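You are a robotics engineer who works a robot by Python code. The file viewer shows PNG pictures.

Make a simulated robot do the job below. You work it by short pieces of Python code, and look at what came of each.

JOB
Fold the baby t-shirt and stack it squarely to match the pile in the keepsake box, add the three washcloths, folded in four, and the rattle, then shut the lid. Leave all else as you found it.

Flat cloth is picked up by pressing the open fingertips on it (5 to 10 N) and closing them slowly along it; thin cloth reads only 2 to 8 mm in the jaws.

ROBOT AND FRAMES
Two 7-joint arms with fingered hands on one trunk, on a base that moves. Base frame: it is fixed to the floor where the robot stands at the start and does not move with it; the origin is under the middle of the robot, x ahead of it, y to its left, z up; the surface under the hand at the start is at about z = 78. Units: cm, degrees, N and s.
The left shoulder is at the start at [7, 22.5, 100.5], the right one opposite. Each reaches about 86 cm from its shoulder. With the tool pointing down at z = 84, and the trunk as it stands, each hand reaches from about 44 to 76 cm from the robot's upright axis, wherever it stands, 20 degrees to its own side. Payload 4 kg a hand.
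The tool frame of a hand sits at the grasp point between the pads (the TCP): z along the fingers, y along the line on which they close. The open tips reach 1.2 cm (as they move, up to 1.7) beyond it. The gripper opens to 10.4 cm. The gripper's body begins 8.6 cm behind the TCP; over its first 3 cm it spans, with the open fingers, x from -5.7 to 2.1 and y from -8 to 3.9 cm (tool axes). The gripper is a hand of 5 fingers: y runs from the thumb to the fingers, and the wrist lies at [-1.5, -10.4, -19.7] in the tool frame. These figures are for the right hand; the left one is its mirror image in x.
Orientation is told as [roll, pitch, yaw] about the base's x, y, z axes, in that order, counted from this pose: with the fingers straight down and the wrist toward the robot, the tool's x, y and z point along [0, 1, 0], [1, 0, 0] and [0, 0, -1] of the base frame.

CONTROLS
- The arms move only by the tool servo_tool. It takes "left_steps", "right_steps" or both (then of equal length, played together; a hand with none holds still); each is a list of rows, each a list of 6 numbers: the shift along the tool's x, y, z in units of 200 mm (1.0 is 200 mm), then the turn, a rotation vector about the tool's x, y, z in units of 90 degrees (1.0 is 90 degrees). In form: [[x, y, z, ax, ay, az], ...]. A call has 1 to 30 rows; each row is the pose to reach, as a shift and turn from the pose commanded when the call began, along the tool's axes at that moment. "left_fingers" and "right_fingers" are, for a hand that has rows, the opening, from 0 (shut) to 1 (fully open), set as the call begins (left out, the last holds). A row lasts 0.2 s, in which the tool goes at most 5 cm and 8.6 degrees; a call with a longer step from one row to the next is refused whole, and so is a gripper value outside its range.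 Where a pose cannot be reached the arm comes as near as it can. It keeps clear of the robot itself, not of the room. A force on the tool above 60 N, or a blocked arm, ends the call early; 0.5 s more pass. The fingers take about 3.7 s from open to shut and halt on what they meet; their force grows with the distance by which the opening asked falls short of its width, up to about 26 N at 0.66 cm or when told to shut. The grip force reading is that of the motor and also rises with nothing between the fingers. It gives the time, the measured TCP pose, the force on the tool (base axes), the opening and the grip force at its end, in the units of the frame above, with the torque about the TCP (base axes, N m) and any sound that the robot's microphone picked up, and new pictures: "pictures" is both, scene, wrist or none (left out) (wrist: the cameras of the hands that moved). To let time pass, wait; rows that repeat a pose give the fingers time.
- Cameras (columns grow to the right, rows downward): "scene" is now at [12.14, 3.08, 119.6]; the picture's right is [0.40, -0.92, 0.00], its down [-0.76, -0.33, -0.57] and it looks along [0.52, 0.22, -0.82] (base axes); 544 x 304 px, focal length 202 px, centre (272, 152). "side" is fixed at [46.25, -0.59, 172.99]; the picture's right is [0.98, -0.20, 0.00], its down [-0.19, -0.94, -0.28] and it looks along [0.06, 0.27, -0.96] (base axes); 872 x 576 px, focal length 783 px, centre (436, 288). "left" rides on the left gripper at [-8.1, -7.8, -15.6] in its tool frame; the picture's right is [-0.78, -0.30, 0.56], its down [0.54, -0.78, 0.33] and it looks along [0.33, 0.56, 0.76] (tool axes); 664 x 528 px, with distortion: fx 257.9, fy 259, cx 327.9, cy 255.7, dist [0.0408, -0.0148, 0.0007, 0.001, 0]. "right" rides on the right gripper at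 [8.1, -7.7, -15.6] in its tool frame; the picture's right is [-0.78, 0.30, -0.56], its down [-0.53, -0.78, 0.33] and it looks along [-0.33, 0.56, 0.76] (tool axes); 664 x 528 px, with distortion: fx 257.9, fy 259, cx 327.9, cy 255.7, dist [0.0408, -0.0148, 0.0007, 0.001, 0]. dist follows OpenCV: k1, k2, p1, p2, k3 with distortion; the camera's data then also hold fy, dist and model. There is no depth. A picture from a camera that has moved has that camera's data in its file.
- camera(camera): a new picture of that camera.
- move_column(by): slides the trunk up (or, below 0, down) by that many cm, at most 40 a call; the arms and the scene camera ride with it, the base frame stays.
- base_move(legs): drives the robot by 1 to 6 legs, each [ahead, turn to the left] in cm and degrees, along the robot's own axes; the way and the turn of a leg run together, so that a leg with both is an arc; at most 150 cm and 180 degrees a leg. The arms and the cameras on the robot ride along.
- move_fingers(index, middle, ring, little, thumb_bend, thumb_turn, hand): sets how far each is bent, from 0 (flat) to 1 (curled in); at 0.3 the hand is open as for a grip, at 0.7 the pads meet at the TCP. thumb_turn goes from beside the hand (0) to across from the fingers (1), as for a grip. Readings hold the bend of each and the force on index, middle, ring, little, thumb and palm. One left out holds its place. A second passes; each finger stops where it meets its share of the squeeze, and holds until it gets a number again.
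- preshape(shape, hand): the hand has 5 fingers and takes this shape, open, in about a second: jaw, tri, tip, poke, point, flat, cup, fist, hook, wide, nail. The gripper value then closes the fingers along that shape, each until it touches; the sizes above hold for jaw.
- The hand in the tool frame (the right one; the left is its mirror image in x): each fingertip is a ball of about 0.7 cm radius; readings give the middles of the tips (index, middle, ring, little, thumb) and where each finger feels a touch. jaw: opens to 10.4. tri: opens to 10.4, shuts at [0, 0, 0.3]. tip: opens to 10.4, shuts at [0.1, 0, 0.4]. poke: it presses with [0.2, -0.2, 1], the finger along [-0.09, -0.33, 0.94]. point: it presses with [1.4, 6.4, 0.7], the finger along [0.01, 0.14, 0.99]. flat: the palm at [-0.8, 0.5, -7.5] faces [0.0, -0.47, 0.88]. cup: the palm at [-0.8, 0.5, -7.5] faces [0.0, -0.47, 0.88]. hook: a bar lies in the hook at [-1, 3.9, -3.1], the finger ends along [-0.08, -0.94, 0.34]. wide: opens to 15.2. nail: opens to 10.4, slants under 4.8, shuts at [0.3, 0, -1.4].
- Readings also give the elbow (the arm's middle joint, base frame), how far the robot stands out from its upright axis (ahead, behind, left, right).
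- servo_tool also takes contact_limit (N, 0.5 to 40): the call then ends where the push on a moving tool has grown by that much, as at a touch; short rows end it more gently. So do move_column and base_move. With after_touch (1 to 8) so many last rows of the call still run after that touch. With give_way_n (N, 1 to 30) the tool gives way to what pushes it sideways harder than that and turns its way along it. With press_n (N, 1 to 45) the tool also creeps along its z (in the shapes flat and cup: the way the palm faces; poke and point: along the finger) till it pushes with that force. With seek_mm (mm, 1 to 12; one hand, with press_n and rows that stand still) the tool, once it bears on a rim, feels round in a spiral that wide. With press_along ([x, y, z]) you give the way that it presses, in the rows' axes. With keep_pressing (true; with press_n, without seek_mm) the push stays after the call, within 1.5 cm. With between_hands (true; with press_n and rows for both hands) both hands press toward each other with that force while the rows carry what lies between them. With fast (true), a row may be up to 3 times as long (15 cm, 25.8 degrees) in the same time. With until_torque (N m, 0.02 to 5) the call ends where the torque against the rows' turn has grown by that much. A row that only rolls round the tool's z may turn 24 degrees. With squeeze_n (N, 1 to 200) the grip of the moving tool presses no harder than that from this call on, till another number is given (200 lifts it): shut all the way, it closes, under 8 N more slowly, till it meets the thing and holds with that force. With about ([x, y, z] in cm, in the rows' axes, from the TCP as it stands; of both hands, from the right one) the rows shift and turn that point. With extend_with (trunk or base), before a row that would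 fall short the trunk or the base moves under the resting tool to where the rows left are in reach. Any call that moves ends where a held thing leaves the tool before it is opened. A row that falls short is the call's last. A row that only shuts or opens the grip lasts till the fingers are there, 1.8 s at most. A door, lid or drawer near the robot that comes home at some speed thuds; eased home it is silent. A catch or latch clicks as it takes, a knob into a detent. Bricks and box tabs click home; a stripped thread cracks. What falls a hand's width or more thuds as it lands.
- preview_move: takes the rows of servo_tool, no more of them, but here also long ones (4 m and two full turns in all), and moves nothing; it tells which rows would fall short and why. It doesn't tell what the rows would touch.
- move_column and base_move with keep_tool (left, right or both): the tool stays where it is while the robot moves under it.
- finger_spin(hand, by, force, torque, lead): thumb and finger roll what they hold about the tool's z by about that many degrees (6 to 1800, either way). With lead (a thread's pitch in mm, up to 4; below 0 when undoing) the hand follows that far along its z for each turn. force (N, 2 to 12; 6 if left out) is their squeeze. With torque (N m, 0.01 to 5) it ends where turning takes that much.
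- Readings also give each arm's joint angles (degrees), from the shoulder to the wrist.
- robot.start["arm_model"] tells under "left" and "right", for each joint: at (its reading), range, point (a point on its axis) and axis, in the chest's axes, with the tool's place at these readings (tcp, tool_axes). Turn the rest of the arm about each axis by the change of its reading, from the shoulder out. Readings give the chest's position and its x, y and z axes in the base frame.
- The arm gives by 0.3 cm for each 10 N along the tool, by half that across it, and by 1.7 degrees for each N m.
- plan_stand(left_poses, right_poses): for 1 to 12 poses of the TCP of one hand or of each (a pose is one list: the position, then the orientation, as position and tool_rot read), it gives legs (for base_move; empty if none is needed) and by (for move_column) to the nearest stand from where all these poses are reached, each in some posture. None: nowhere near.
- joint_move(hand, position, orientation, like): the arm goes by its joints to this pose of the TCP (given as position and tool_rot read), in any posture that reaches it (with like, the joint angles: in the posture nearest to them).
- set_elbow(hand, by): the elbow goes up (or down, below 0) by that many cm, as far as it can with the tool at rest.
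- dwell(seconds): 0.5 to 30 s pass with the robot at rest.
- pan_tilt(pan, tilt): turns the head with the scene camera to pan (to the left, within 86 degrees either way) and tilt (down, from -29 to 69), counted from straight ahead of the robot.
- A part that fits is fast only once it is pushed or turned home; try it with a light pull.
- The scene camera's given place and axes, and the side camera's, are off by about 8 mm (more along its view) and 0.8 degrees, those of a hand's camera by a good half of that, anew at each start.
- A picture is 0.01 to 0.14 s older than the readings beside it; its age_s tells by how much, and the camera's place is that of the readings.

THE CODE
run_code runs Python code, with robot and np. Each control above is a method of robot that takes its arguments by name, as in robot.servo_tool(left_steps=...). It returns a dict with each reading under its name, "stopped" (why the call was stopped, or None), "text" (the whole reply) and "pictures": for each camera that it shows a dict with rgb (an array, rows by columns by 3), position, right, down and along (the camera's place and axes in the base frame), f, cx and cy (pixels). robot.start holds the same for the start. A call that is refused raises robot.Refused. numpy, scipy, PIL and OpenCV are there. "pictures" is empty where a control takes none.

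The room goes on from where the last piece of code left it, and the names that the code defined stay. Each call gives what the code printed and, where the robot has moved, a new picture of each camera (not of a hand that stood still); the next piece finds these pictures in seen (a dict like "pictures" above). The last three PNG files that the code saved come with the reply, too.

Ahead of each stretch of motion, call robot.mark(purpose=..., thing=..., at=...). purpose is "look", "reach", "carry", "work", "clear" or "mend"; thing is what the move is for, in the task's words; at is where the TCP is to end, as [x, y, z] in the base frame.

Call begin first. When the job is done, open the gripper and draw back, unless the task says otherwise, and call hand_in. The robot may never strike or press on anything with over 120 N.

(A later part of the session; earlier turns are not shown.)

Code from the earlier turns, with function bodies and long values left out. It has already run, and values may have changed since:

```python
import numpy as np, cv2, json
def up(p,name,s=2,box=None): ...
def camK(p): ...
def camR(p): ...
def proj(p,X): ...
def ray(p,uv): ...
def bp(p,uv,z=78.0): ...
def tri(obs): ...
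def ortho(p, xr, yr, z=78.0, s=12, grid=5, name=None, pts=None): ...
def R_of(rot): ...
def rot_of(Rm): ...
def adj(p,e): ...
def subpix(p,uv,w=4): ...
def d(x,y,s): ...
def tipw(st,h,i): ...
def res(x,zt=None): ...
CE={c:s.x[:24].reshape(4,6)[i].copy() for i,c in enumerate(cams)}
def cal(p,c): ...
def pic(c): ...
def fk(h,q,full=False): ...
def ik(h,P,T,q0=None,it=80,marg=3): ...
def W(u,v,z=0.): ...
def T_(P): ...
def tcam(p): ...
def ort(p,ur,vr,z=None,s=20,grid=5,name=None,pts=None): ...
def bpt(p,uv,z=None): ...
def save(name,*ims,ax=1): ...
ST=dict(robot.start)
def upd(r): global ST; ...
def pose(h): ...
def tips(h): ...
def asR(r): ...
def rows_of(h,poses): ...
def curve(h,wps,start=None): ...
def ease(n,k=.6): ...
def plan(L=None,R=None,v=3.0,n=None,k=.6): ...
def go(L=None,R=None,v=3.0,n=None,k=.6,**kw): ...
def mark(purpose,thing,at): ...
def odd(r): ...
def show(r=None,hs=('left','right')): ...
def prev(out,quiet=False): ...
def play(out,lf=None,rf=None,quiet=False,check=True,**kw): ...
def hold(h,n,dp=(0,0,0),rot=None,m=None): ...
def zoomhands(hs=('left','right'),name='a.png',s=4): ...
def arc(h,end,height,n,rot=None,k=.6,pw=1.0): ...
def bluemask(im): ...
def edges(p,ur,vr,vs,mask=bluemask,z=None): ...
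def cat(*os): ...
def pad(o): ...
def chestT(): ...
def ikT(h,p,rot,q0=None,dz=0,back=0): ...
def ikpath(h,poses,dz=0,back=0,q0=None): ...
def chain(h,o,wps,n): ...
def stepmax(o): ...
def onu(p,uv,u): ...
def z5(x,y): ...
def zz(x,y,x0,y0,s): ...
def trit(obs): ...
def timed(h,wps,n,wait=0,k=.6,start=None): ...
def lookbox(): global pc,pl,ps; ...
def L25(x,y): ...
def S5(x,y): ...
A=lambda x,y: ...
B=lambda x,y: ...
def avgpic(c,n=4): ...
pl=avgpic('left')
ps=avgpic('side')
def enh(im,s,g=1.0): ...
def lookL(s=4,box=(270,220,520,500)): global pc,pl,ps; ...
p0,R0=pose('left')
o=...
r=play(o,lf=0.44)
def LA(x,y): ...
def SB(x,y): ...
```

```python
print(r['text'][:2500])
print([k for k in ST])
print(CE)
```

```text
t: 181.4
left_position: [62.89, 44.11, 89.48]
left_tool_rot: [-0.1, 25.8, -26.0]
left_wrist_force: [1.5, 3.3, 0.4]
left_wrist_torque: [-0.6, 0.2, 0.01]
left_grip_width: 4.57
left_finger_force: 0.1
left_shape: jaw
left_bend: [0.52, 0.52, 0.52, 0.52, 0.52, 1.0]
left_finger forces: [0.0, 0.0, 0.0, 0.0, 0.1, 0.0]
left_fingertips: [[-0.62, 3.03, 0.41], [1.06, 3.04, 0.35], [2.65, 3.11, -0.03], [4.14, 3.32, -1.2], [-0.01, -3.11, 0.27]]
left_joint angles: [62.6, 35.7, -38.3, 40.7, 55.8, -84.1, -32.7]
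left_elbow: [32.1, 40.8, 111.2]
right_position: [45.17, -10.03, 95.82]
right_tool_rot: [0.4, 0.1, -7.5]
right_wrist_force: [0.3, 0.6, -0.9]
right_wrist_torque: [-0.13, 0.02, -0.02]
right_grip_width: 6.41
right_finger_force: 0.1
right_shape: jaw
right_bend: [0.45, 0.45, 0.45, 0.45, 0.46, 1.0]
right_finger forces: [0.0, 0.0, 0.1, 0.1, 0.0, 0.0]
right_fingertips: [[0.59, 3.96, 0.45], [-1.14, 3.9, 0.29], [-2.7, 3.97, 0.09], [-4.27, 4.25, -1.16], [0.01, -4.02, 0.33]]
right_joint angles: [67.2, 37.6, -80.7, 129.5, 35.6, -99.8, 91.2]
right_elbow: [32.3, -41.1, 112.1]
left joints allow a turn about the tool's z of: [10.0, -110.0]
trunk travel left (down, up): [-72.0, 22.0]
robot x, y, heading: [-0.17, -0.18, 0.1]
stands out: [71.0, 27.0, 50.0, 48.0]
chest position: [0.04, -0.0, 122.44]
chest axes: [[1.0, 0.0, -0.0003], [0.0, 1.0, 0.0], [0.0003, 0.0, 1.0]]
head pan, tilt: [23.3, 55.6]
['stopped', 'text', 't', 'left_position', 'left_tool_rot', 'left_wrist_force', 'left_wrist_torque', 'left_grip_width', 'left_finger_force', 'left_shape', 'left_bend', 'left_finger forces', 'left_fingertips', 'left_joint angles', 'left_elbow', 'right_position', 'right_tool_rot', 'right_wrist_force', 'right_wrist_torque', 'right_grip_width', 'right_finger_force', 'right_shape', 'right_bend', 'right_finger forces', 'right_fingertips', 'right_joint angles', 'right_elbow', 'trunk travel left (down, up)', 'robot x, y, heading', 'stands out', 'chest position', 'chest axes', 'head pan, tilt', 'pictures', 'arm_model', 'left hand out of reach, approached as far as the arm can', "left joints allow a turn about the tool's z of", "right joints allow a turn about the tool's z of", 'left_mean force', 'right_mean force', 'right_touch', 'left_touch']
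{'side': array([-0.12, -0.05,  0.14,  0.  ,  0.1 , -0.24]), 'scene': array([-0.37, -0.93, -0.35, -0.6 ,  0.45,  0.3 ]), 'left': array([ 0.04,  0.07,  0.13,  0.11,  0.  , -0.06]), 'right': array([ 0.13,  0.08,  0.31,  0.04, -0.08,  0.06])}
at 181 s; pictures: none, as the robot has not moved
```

```python
mark('reach','baby t-shirt',(53.1,52.8,85.0))
o=plan(L=[((55.7,53.0,86.3),[0,24.5,-16]),((54.3,53.3,84.95),[0,24,-15])],n=5)
r=play(o)
print(tips('left'))
p0,R0=pose('left'); tgt=np.array((53.1,52.8,85.0))
fr=[.3,.6,.85,1,1,1,1,1,1]; dz=[-.05,-.1,-.12,-.12,-.1,-.06,-.03,0,0]
r=play({'left':[(p0+(tgt-p0)*a+np.array((0,0,b)),R0) for a,b in zip(fr,dz)]},lf=0)
print(tips('left'))
lookL(box=(220,220,520,528))
```

```text
t 182.8 stopped: None {}
  left [54.24 53.34 84.95] [  0.2   24.   -14.75] F [2.09 2.5  0.9 ] w 4.57 gf 0.0 [0.0, 0.1, 0.1, 0.1, 0.1, 0.0]
[[56.6  52.08 83.34]
 [57.06 53.69 83.4 ]
 [57.68 55.17 83.72]
 [58.71 56.44 84.71]
 [51.39 54.08 85.97]]
t 185.1 stopped: None {}
  left [53.12 52.69 85.  ] [  0.2   24.   -14.75] F [3.09 3.33 0.1 ] w 0.0 gf 26.0 [0.0, 0.0, 0.0, 0.1, 0.1, 0.1]
[[53.09 52.28 84.46]
 [53.43 53.69 84.6 ]
 [53.78 55.32 84.9 ]
 [54.93 56.72 86.05]
 [52.11 53.21 85.1 ]]
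at 185 s; pictures: scene, left, side, a.png, b.png
```

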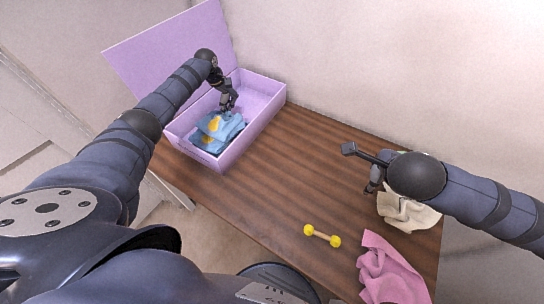

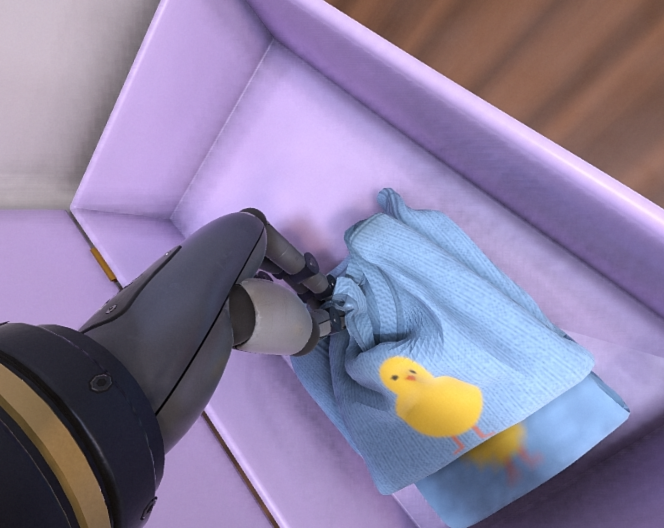

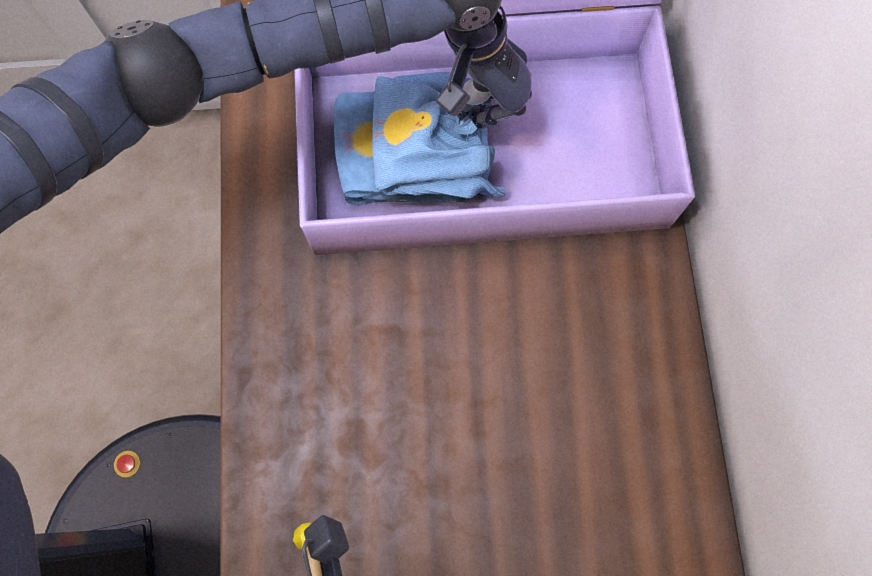

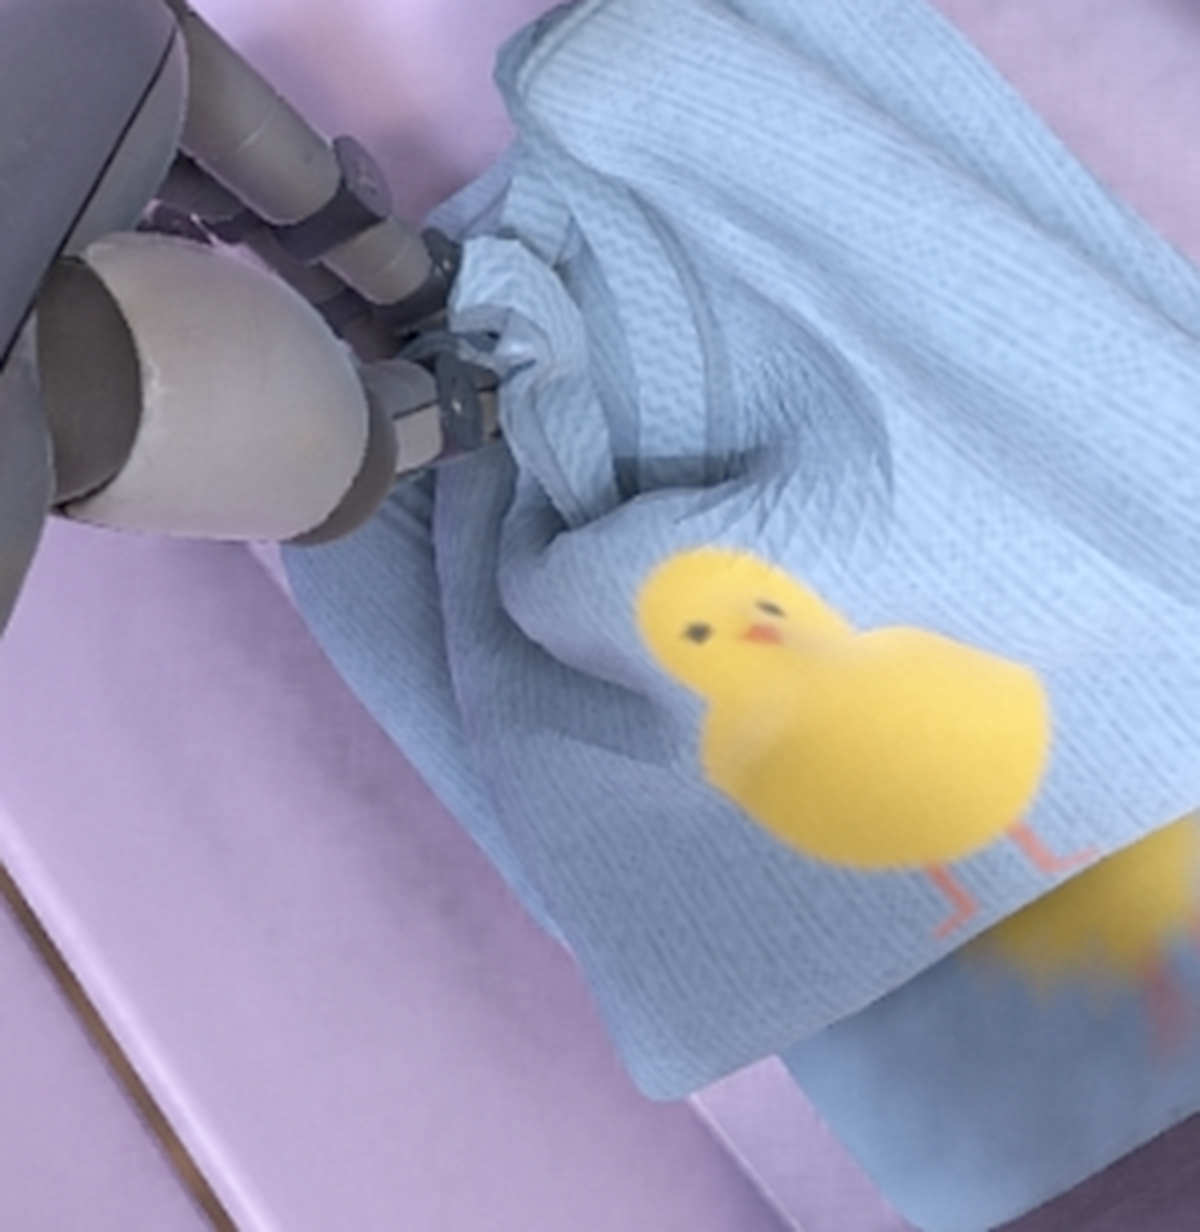

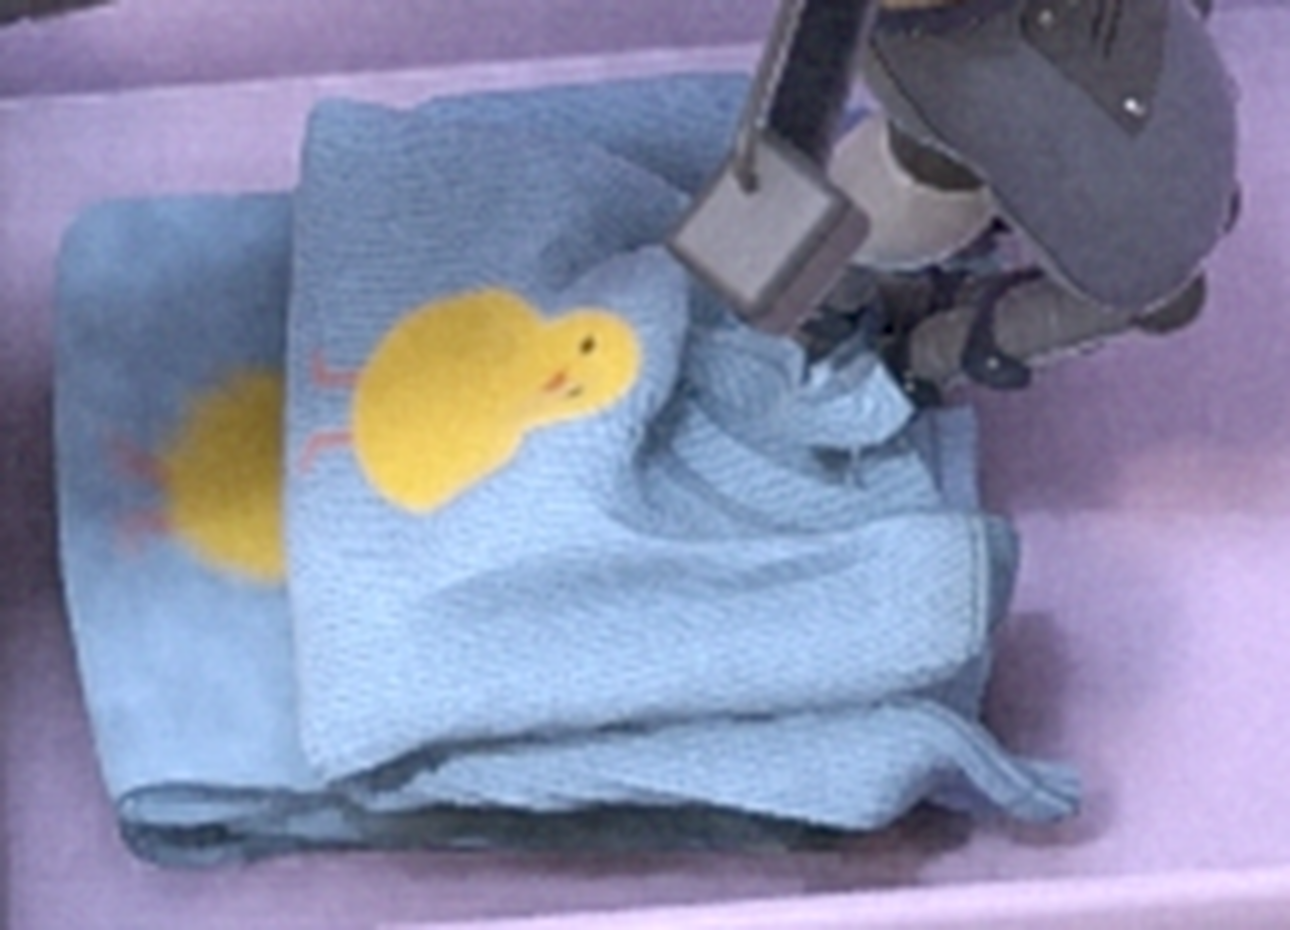

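```python
mark('work','baby t-shirt',(55.0,57.9,85.3))
o=plan(L=[((53.6,53.6,86.6),[0,22,-14]),((54.7,56.4,86.8),[0,17,-10]),((55.0,57.9,85.3),[0,15,-8])],n=9)
q,e,pts=ikpath('left',o['left']); print(q.round(0),e); print(pts.round(1))
r=play(o)
print(tips('left'))
lookL(box=(270,190,600,528))
```

```text
[ 53.  43. -33.  42.  62. -70. -31.] 0.03704627382060832
[[  4.9  16.3 122.6]
 [  4.   23.2 122.6]
 [  8.9  30.6 118.2]
 [ 22.   47.4 108.9]
 [ 30.6  52.4 107.5]
 [ 50.3  60.1 107.1]
 [ 52.3  59.8 102. ]]
t 187.6 stopped: None {}
  left [55.03 57.91 85.33] [ 0.   14.8  -8.15] F [1.18 0.96 0.1 ] w 0.0 gf 26.2 [0.0, 0.1, 0.0, 0.0, 0.0, 0.0]
[[55.2  57.2  84.9 ]
 [55.23 58.75 84.79]
 [55.39 60.6  85.22]
 [56.18 62.16 86.47]
 [53.91 58.15 85.21]]
at 188 s; pictures: scene, left, side, a.png, b.png
```

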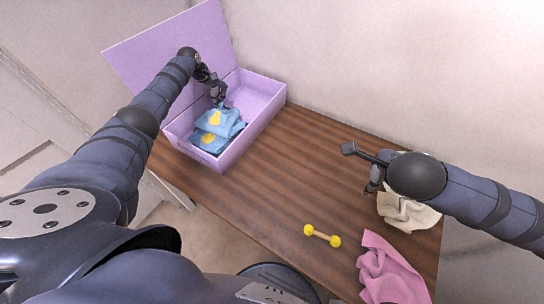

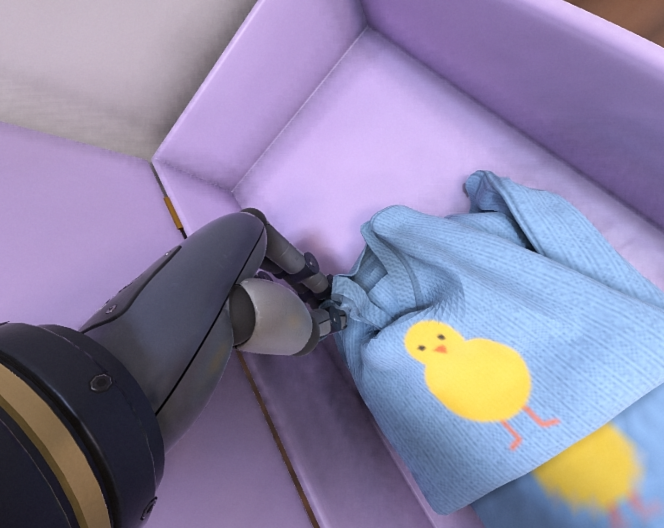

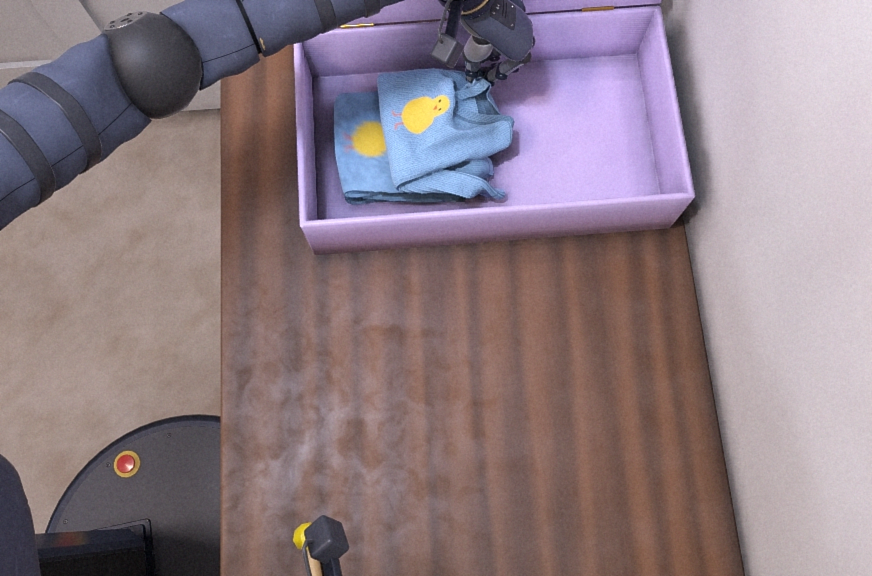

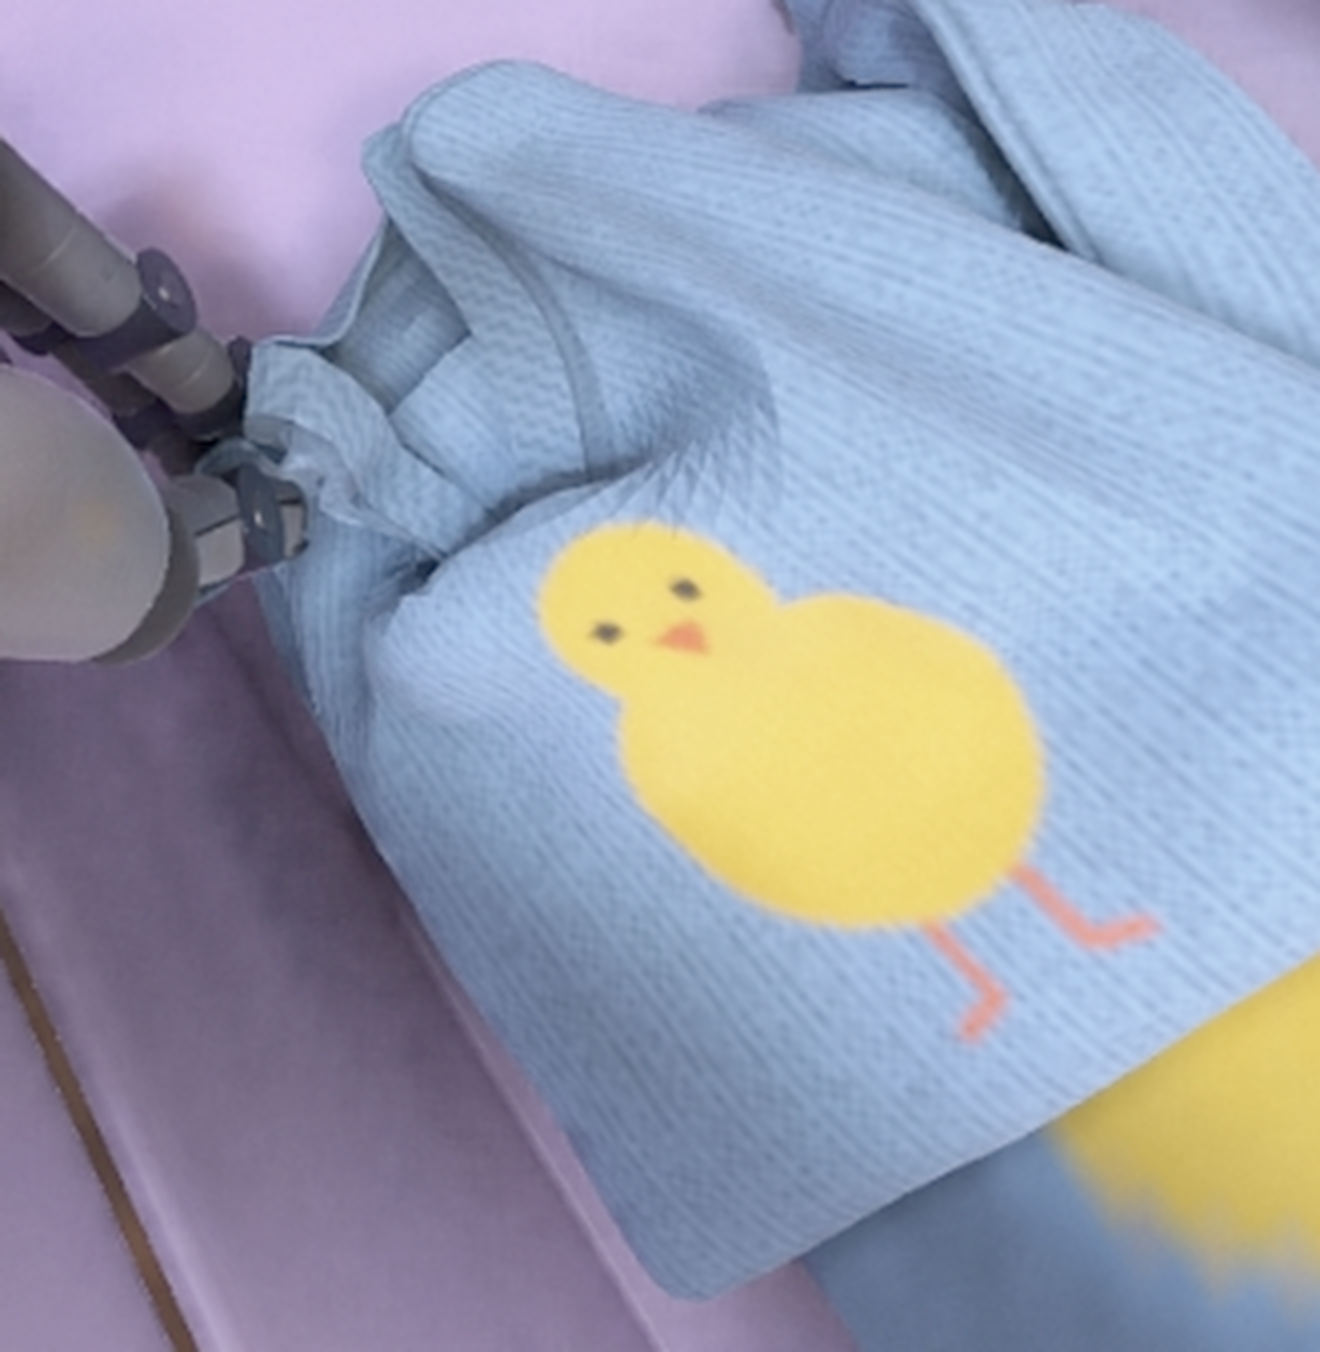

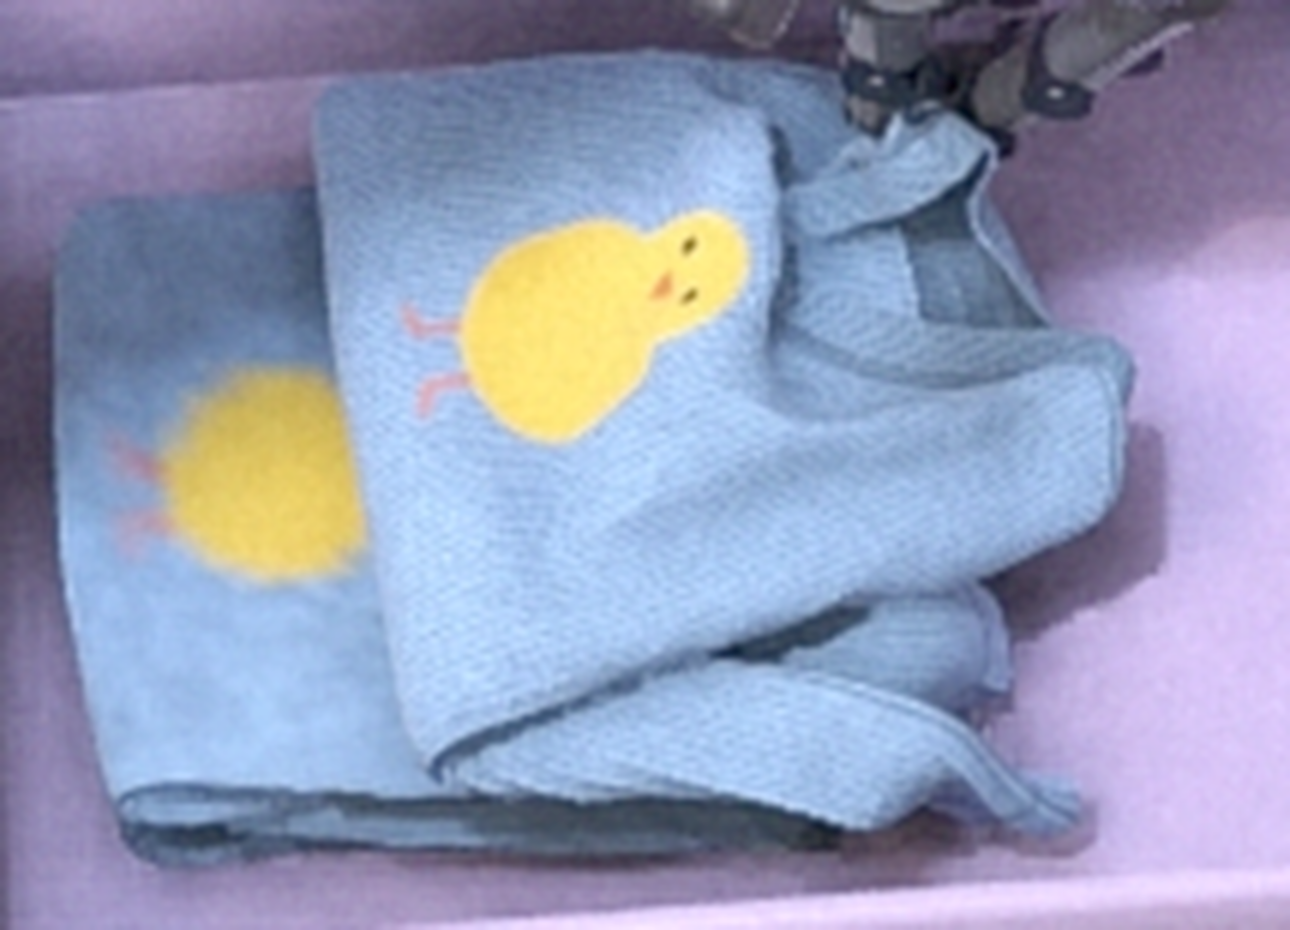

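```python
p0s=cal(robot.start['pictures']['side'],'side')
ort(p0s,(20,82),(-15,40),z=78.2,s=20,name='a.png')
ort(p0s,(32,62),(38,66),z=81.6,s=36,name='b.png')
ort(ps,(32,62),(38,66),z=84.5,s=36,name='c.png')
```

```text
at 188 s; pictures: a.png, b.png, c.png
```

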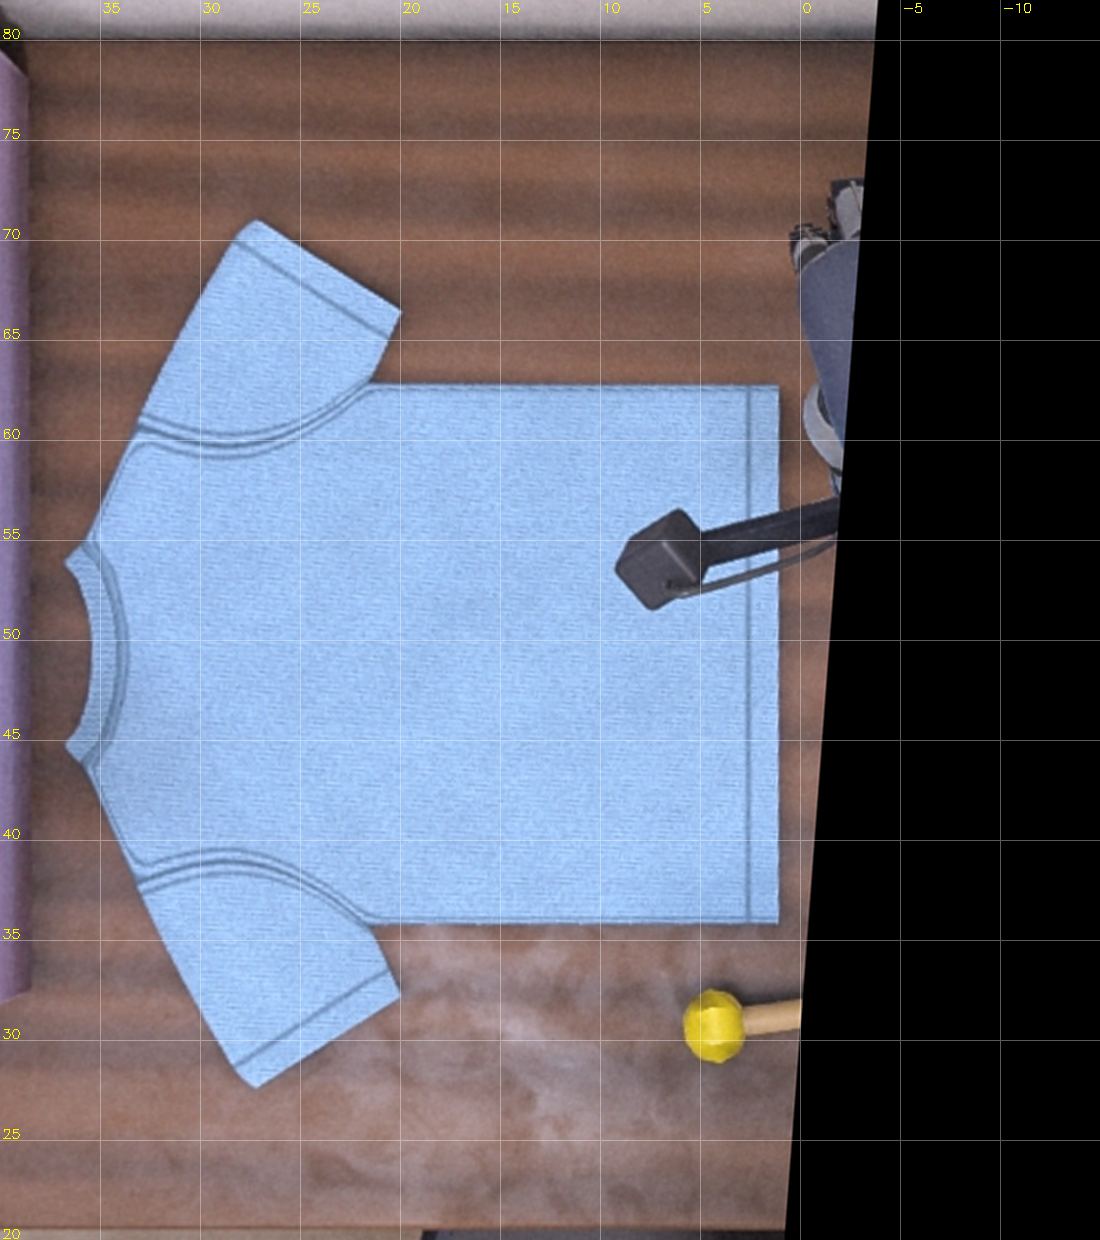

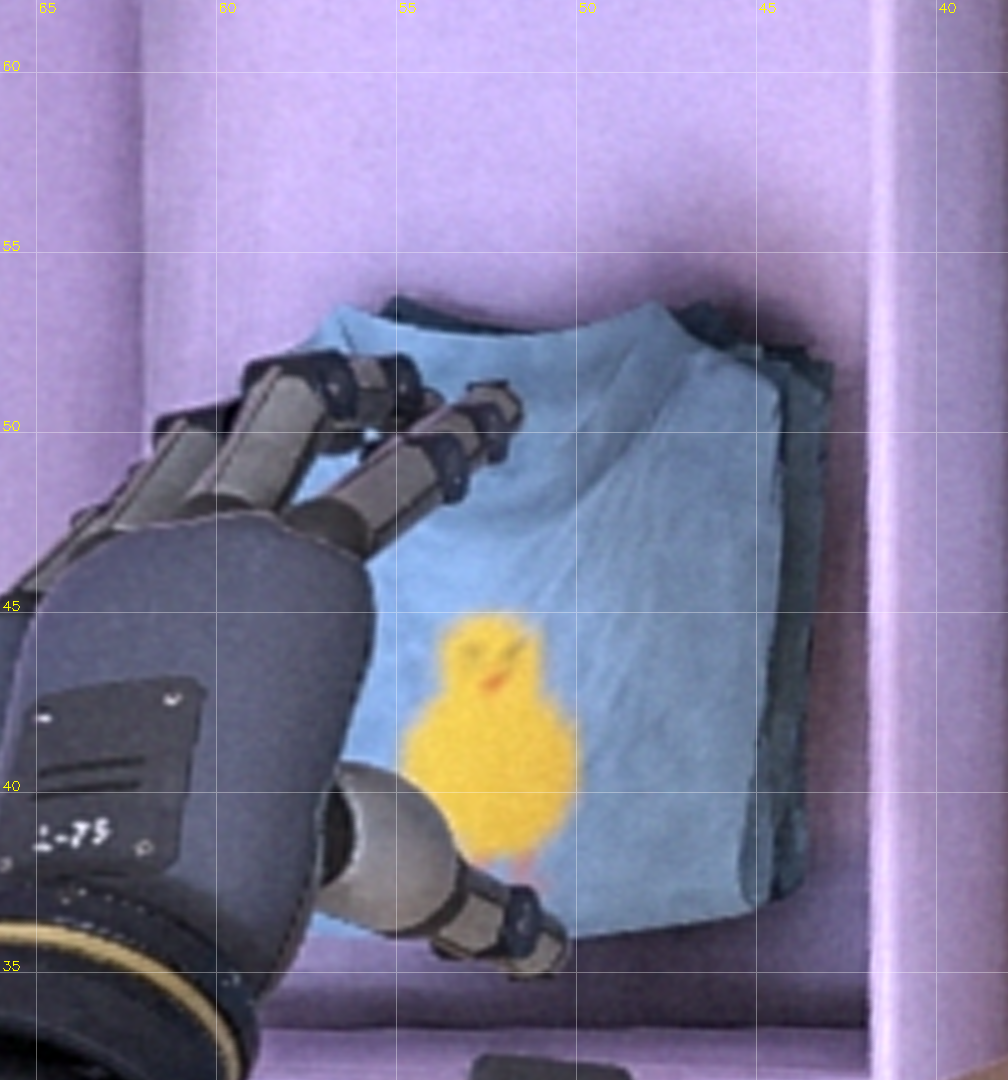

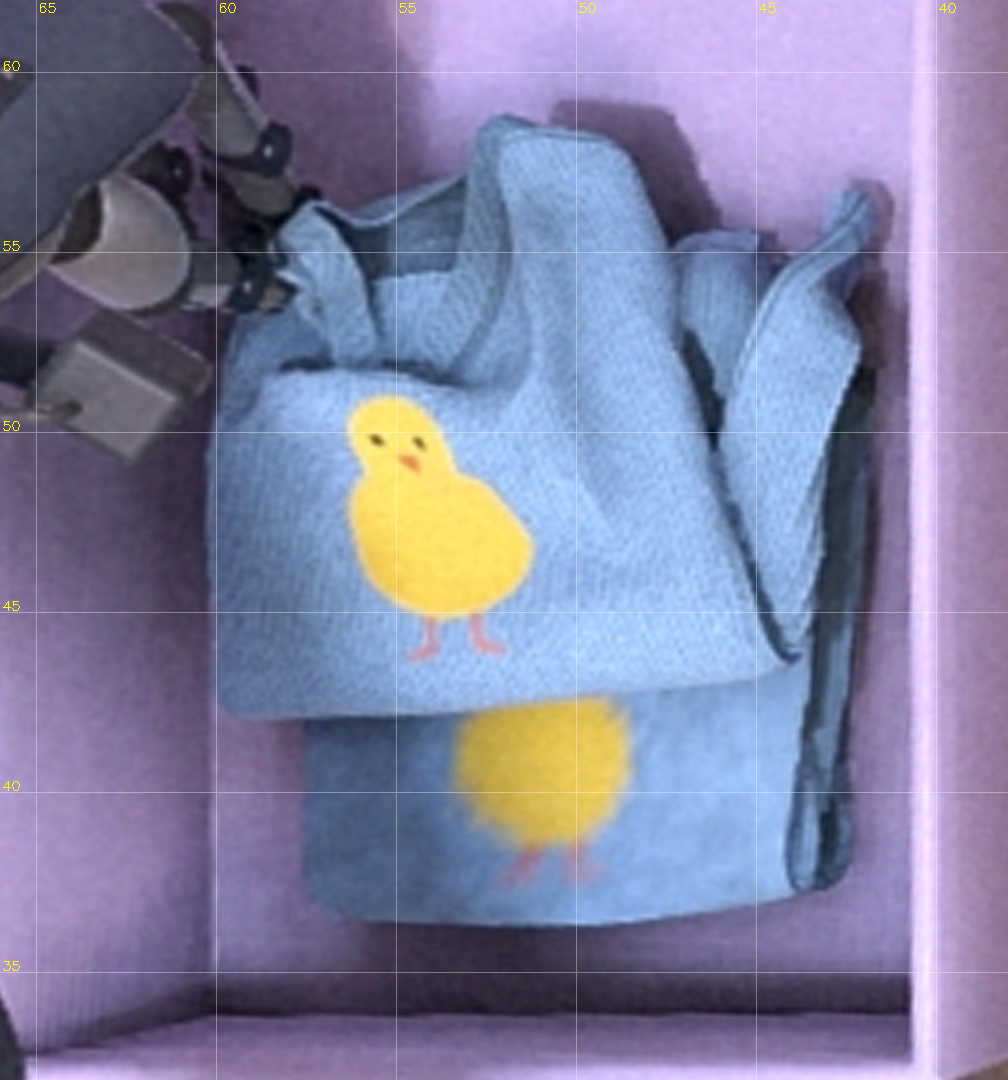

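```python
save('a.png',enh(ps['rgb'][380:576,0:260],5,0.55))
p0c=cal(robot.start['pictures']['scene'],'scene')
save('b.png',enh(p0s['rgb'][300:576,0:300],4,0.55))
for z in (20,30,40,50,60,70,78,90):
    print(z,bpt(ps,(150,522),z),bpt(ps,(110,415),z),bpt(ps,(45,530),z))
print(robot.start['text'][:1500])
```

```text
20 [-8.12  8.2  20.  ] [-16.38  28.8   20.  ] [-27.66   8.24  20.  ]
30 [-4.59  8.03 30.  ] [-12.31  27.28  30.  ] [-22.85   8.07  30.  ]
40 [-1.06  7.86 40.  ] [-8.25 25.77 40.  ] [-18.04   7.9   40.  ]
50 [ 2.47  7.69 50.  ] [-4.18 24.25 50.  ] [-13.24   7.72  50.  ]
60 [ 5.99  7.52 60.  ] [-0.11 22.73 60.  ] [-8.43  7.55 60.  ]
70 [ 9.52  7.35 70.  ] [ 3.96 21.21 70.  ] [-3.63  7.38 70.  ]
78 [12.34  7.21 78.  ] [ 7.21 20.   78.  ] [ 0.22  7.24 78.  ]
90 [16.58  7.01 90.  ] [12.1  18.17 90.  ] [ 5.99  7.03 90.  ]
t: 0.0
left_position: [48.93, 36.61, 100.27]
left_tool_rot: [-0.2, 0.1, -0.1]
left_wrist_force: [0.0, 0.0, 0.0]
left_wrist_torque: [0.0, 0.0, 0.0]
left_grip_width: 10.37
left_finger_force: 0.1
left_shape: jaw
left_bend: [0.3, 0.3, 0.3, 0.3, 0.3, 0.97]
left_finger forces: [0.0, 0.0, 0.0, 0.1, 0.0, 0.0]
left_fingertips: [[-0.65, 5.84, 0.26], [1.11, 5.91, 0.42], [2.82, 5.99, 0.02], [4.36, 5.7, -1.98], [0.07, -5.89, 0.17]]
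left_joint angles: [85.3, 71.0, -46.3, 109.5, 79.6, -97.4, 32.9]
left_elbow: [19.2, 53.2, 100.9]
right_position: [60.4, -8.99, 91.36]
right_tool_rot: [0.0, 0.0, -0.1]
right_wrist_force: [0.0, 0.0, 0.0]
right_wrist_torque: [0.0, 0.0, 0.0]
right_grip_width: 10.37
right_finger_force: 0.0
right_shape: jaw
right_bend: [0.3, 0.3, 0.3, 0.3, 0.3, 0.97]
right_finger forces: [0.1, 0.0, 0.0, 0.0, 0.0, 0.0]
right_fingertips: [[0.68, 5.82, 0.25], [-1.14, 5.82, 0.45], [-2.78, 5.87, 0.06], [-4.32, 5.74, -1.92], [-0.01, -5.94, 0.22]]
right_joint angles: [82.3, 25.9, -60.4, 96.0, 51.1, -98.6, 56.5]
right_elbow: [37.3, -35.3, 97.4]
trunk travel left (down, up): [-50.0, 44.0]
robot x, y, heading: [-0.17, -0.18, 0.1]
stands out: [68.0, 27.0, 61.0, 43.0]
chest position: [0.02, 0.02, 100.47]
chest axes: [[1.0, 0.0, -0.0002], [0.0, 1.0, -0.0001], [0.0002, 0.0001, 1.0]]
head pan, tilt: [23.3, 55.6]
at 188 s; pictures: a.png, b.png
```

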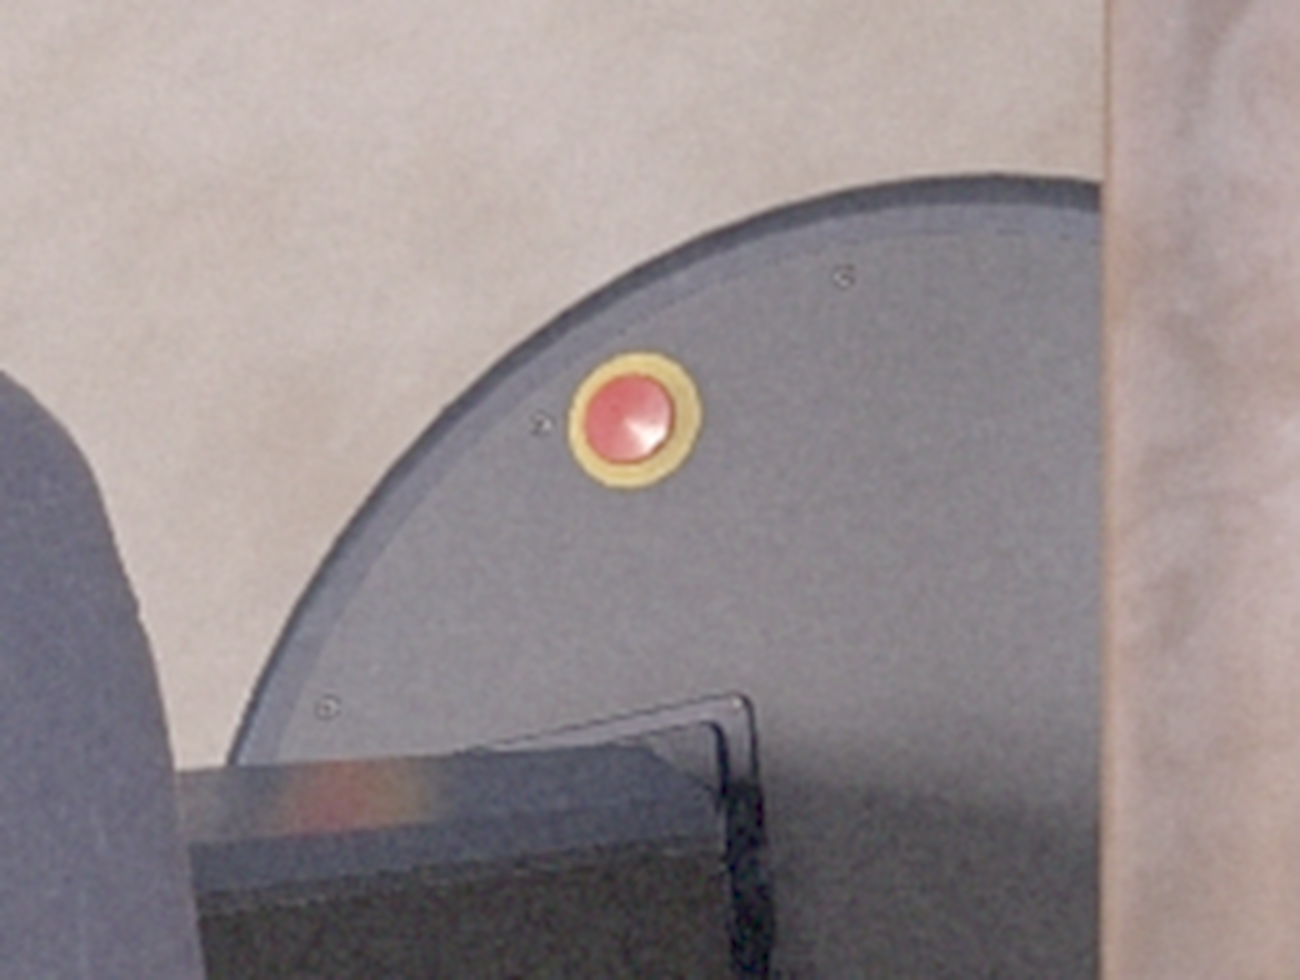

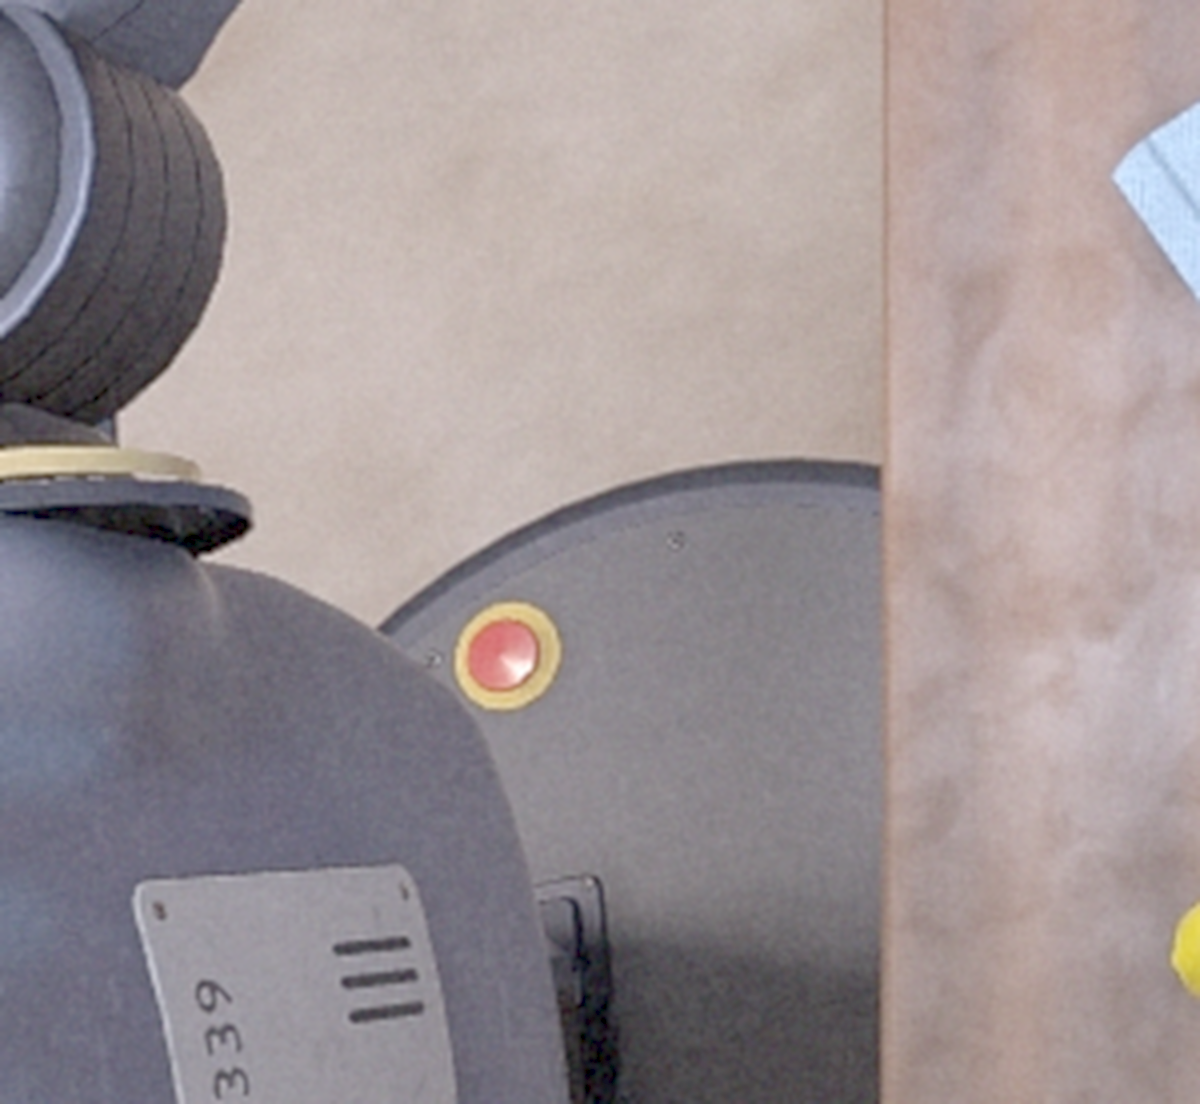

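```python
pc=pic('scene'); pr=pic('right')
save('a.png',enh(pc['rgb'][130:304,110:460],5,0.6))
save('b.png',enh(p0c['rgb'],3,0.6))
save('c.png',enh(pr['rgb'],2,0.7))
print(bpt(pc,(193,209),0),bpt(pc,(196,203),0),bpt(pc,(337,302),0))
```

```text
[24.53 80.29  0.  ] [28.98 81.6   0.  ] [ 27.38 -27.9    0.  ]
at 188 s; pictures: a.png, b.png, c.png
```

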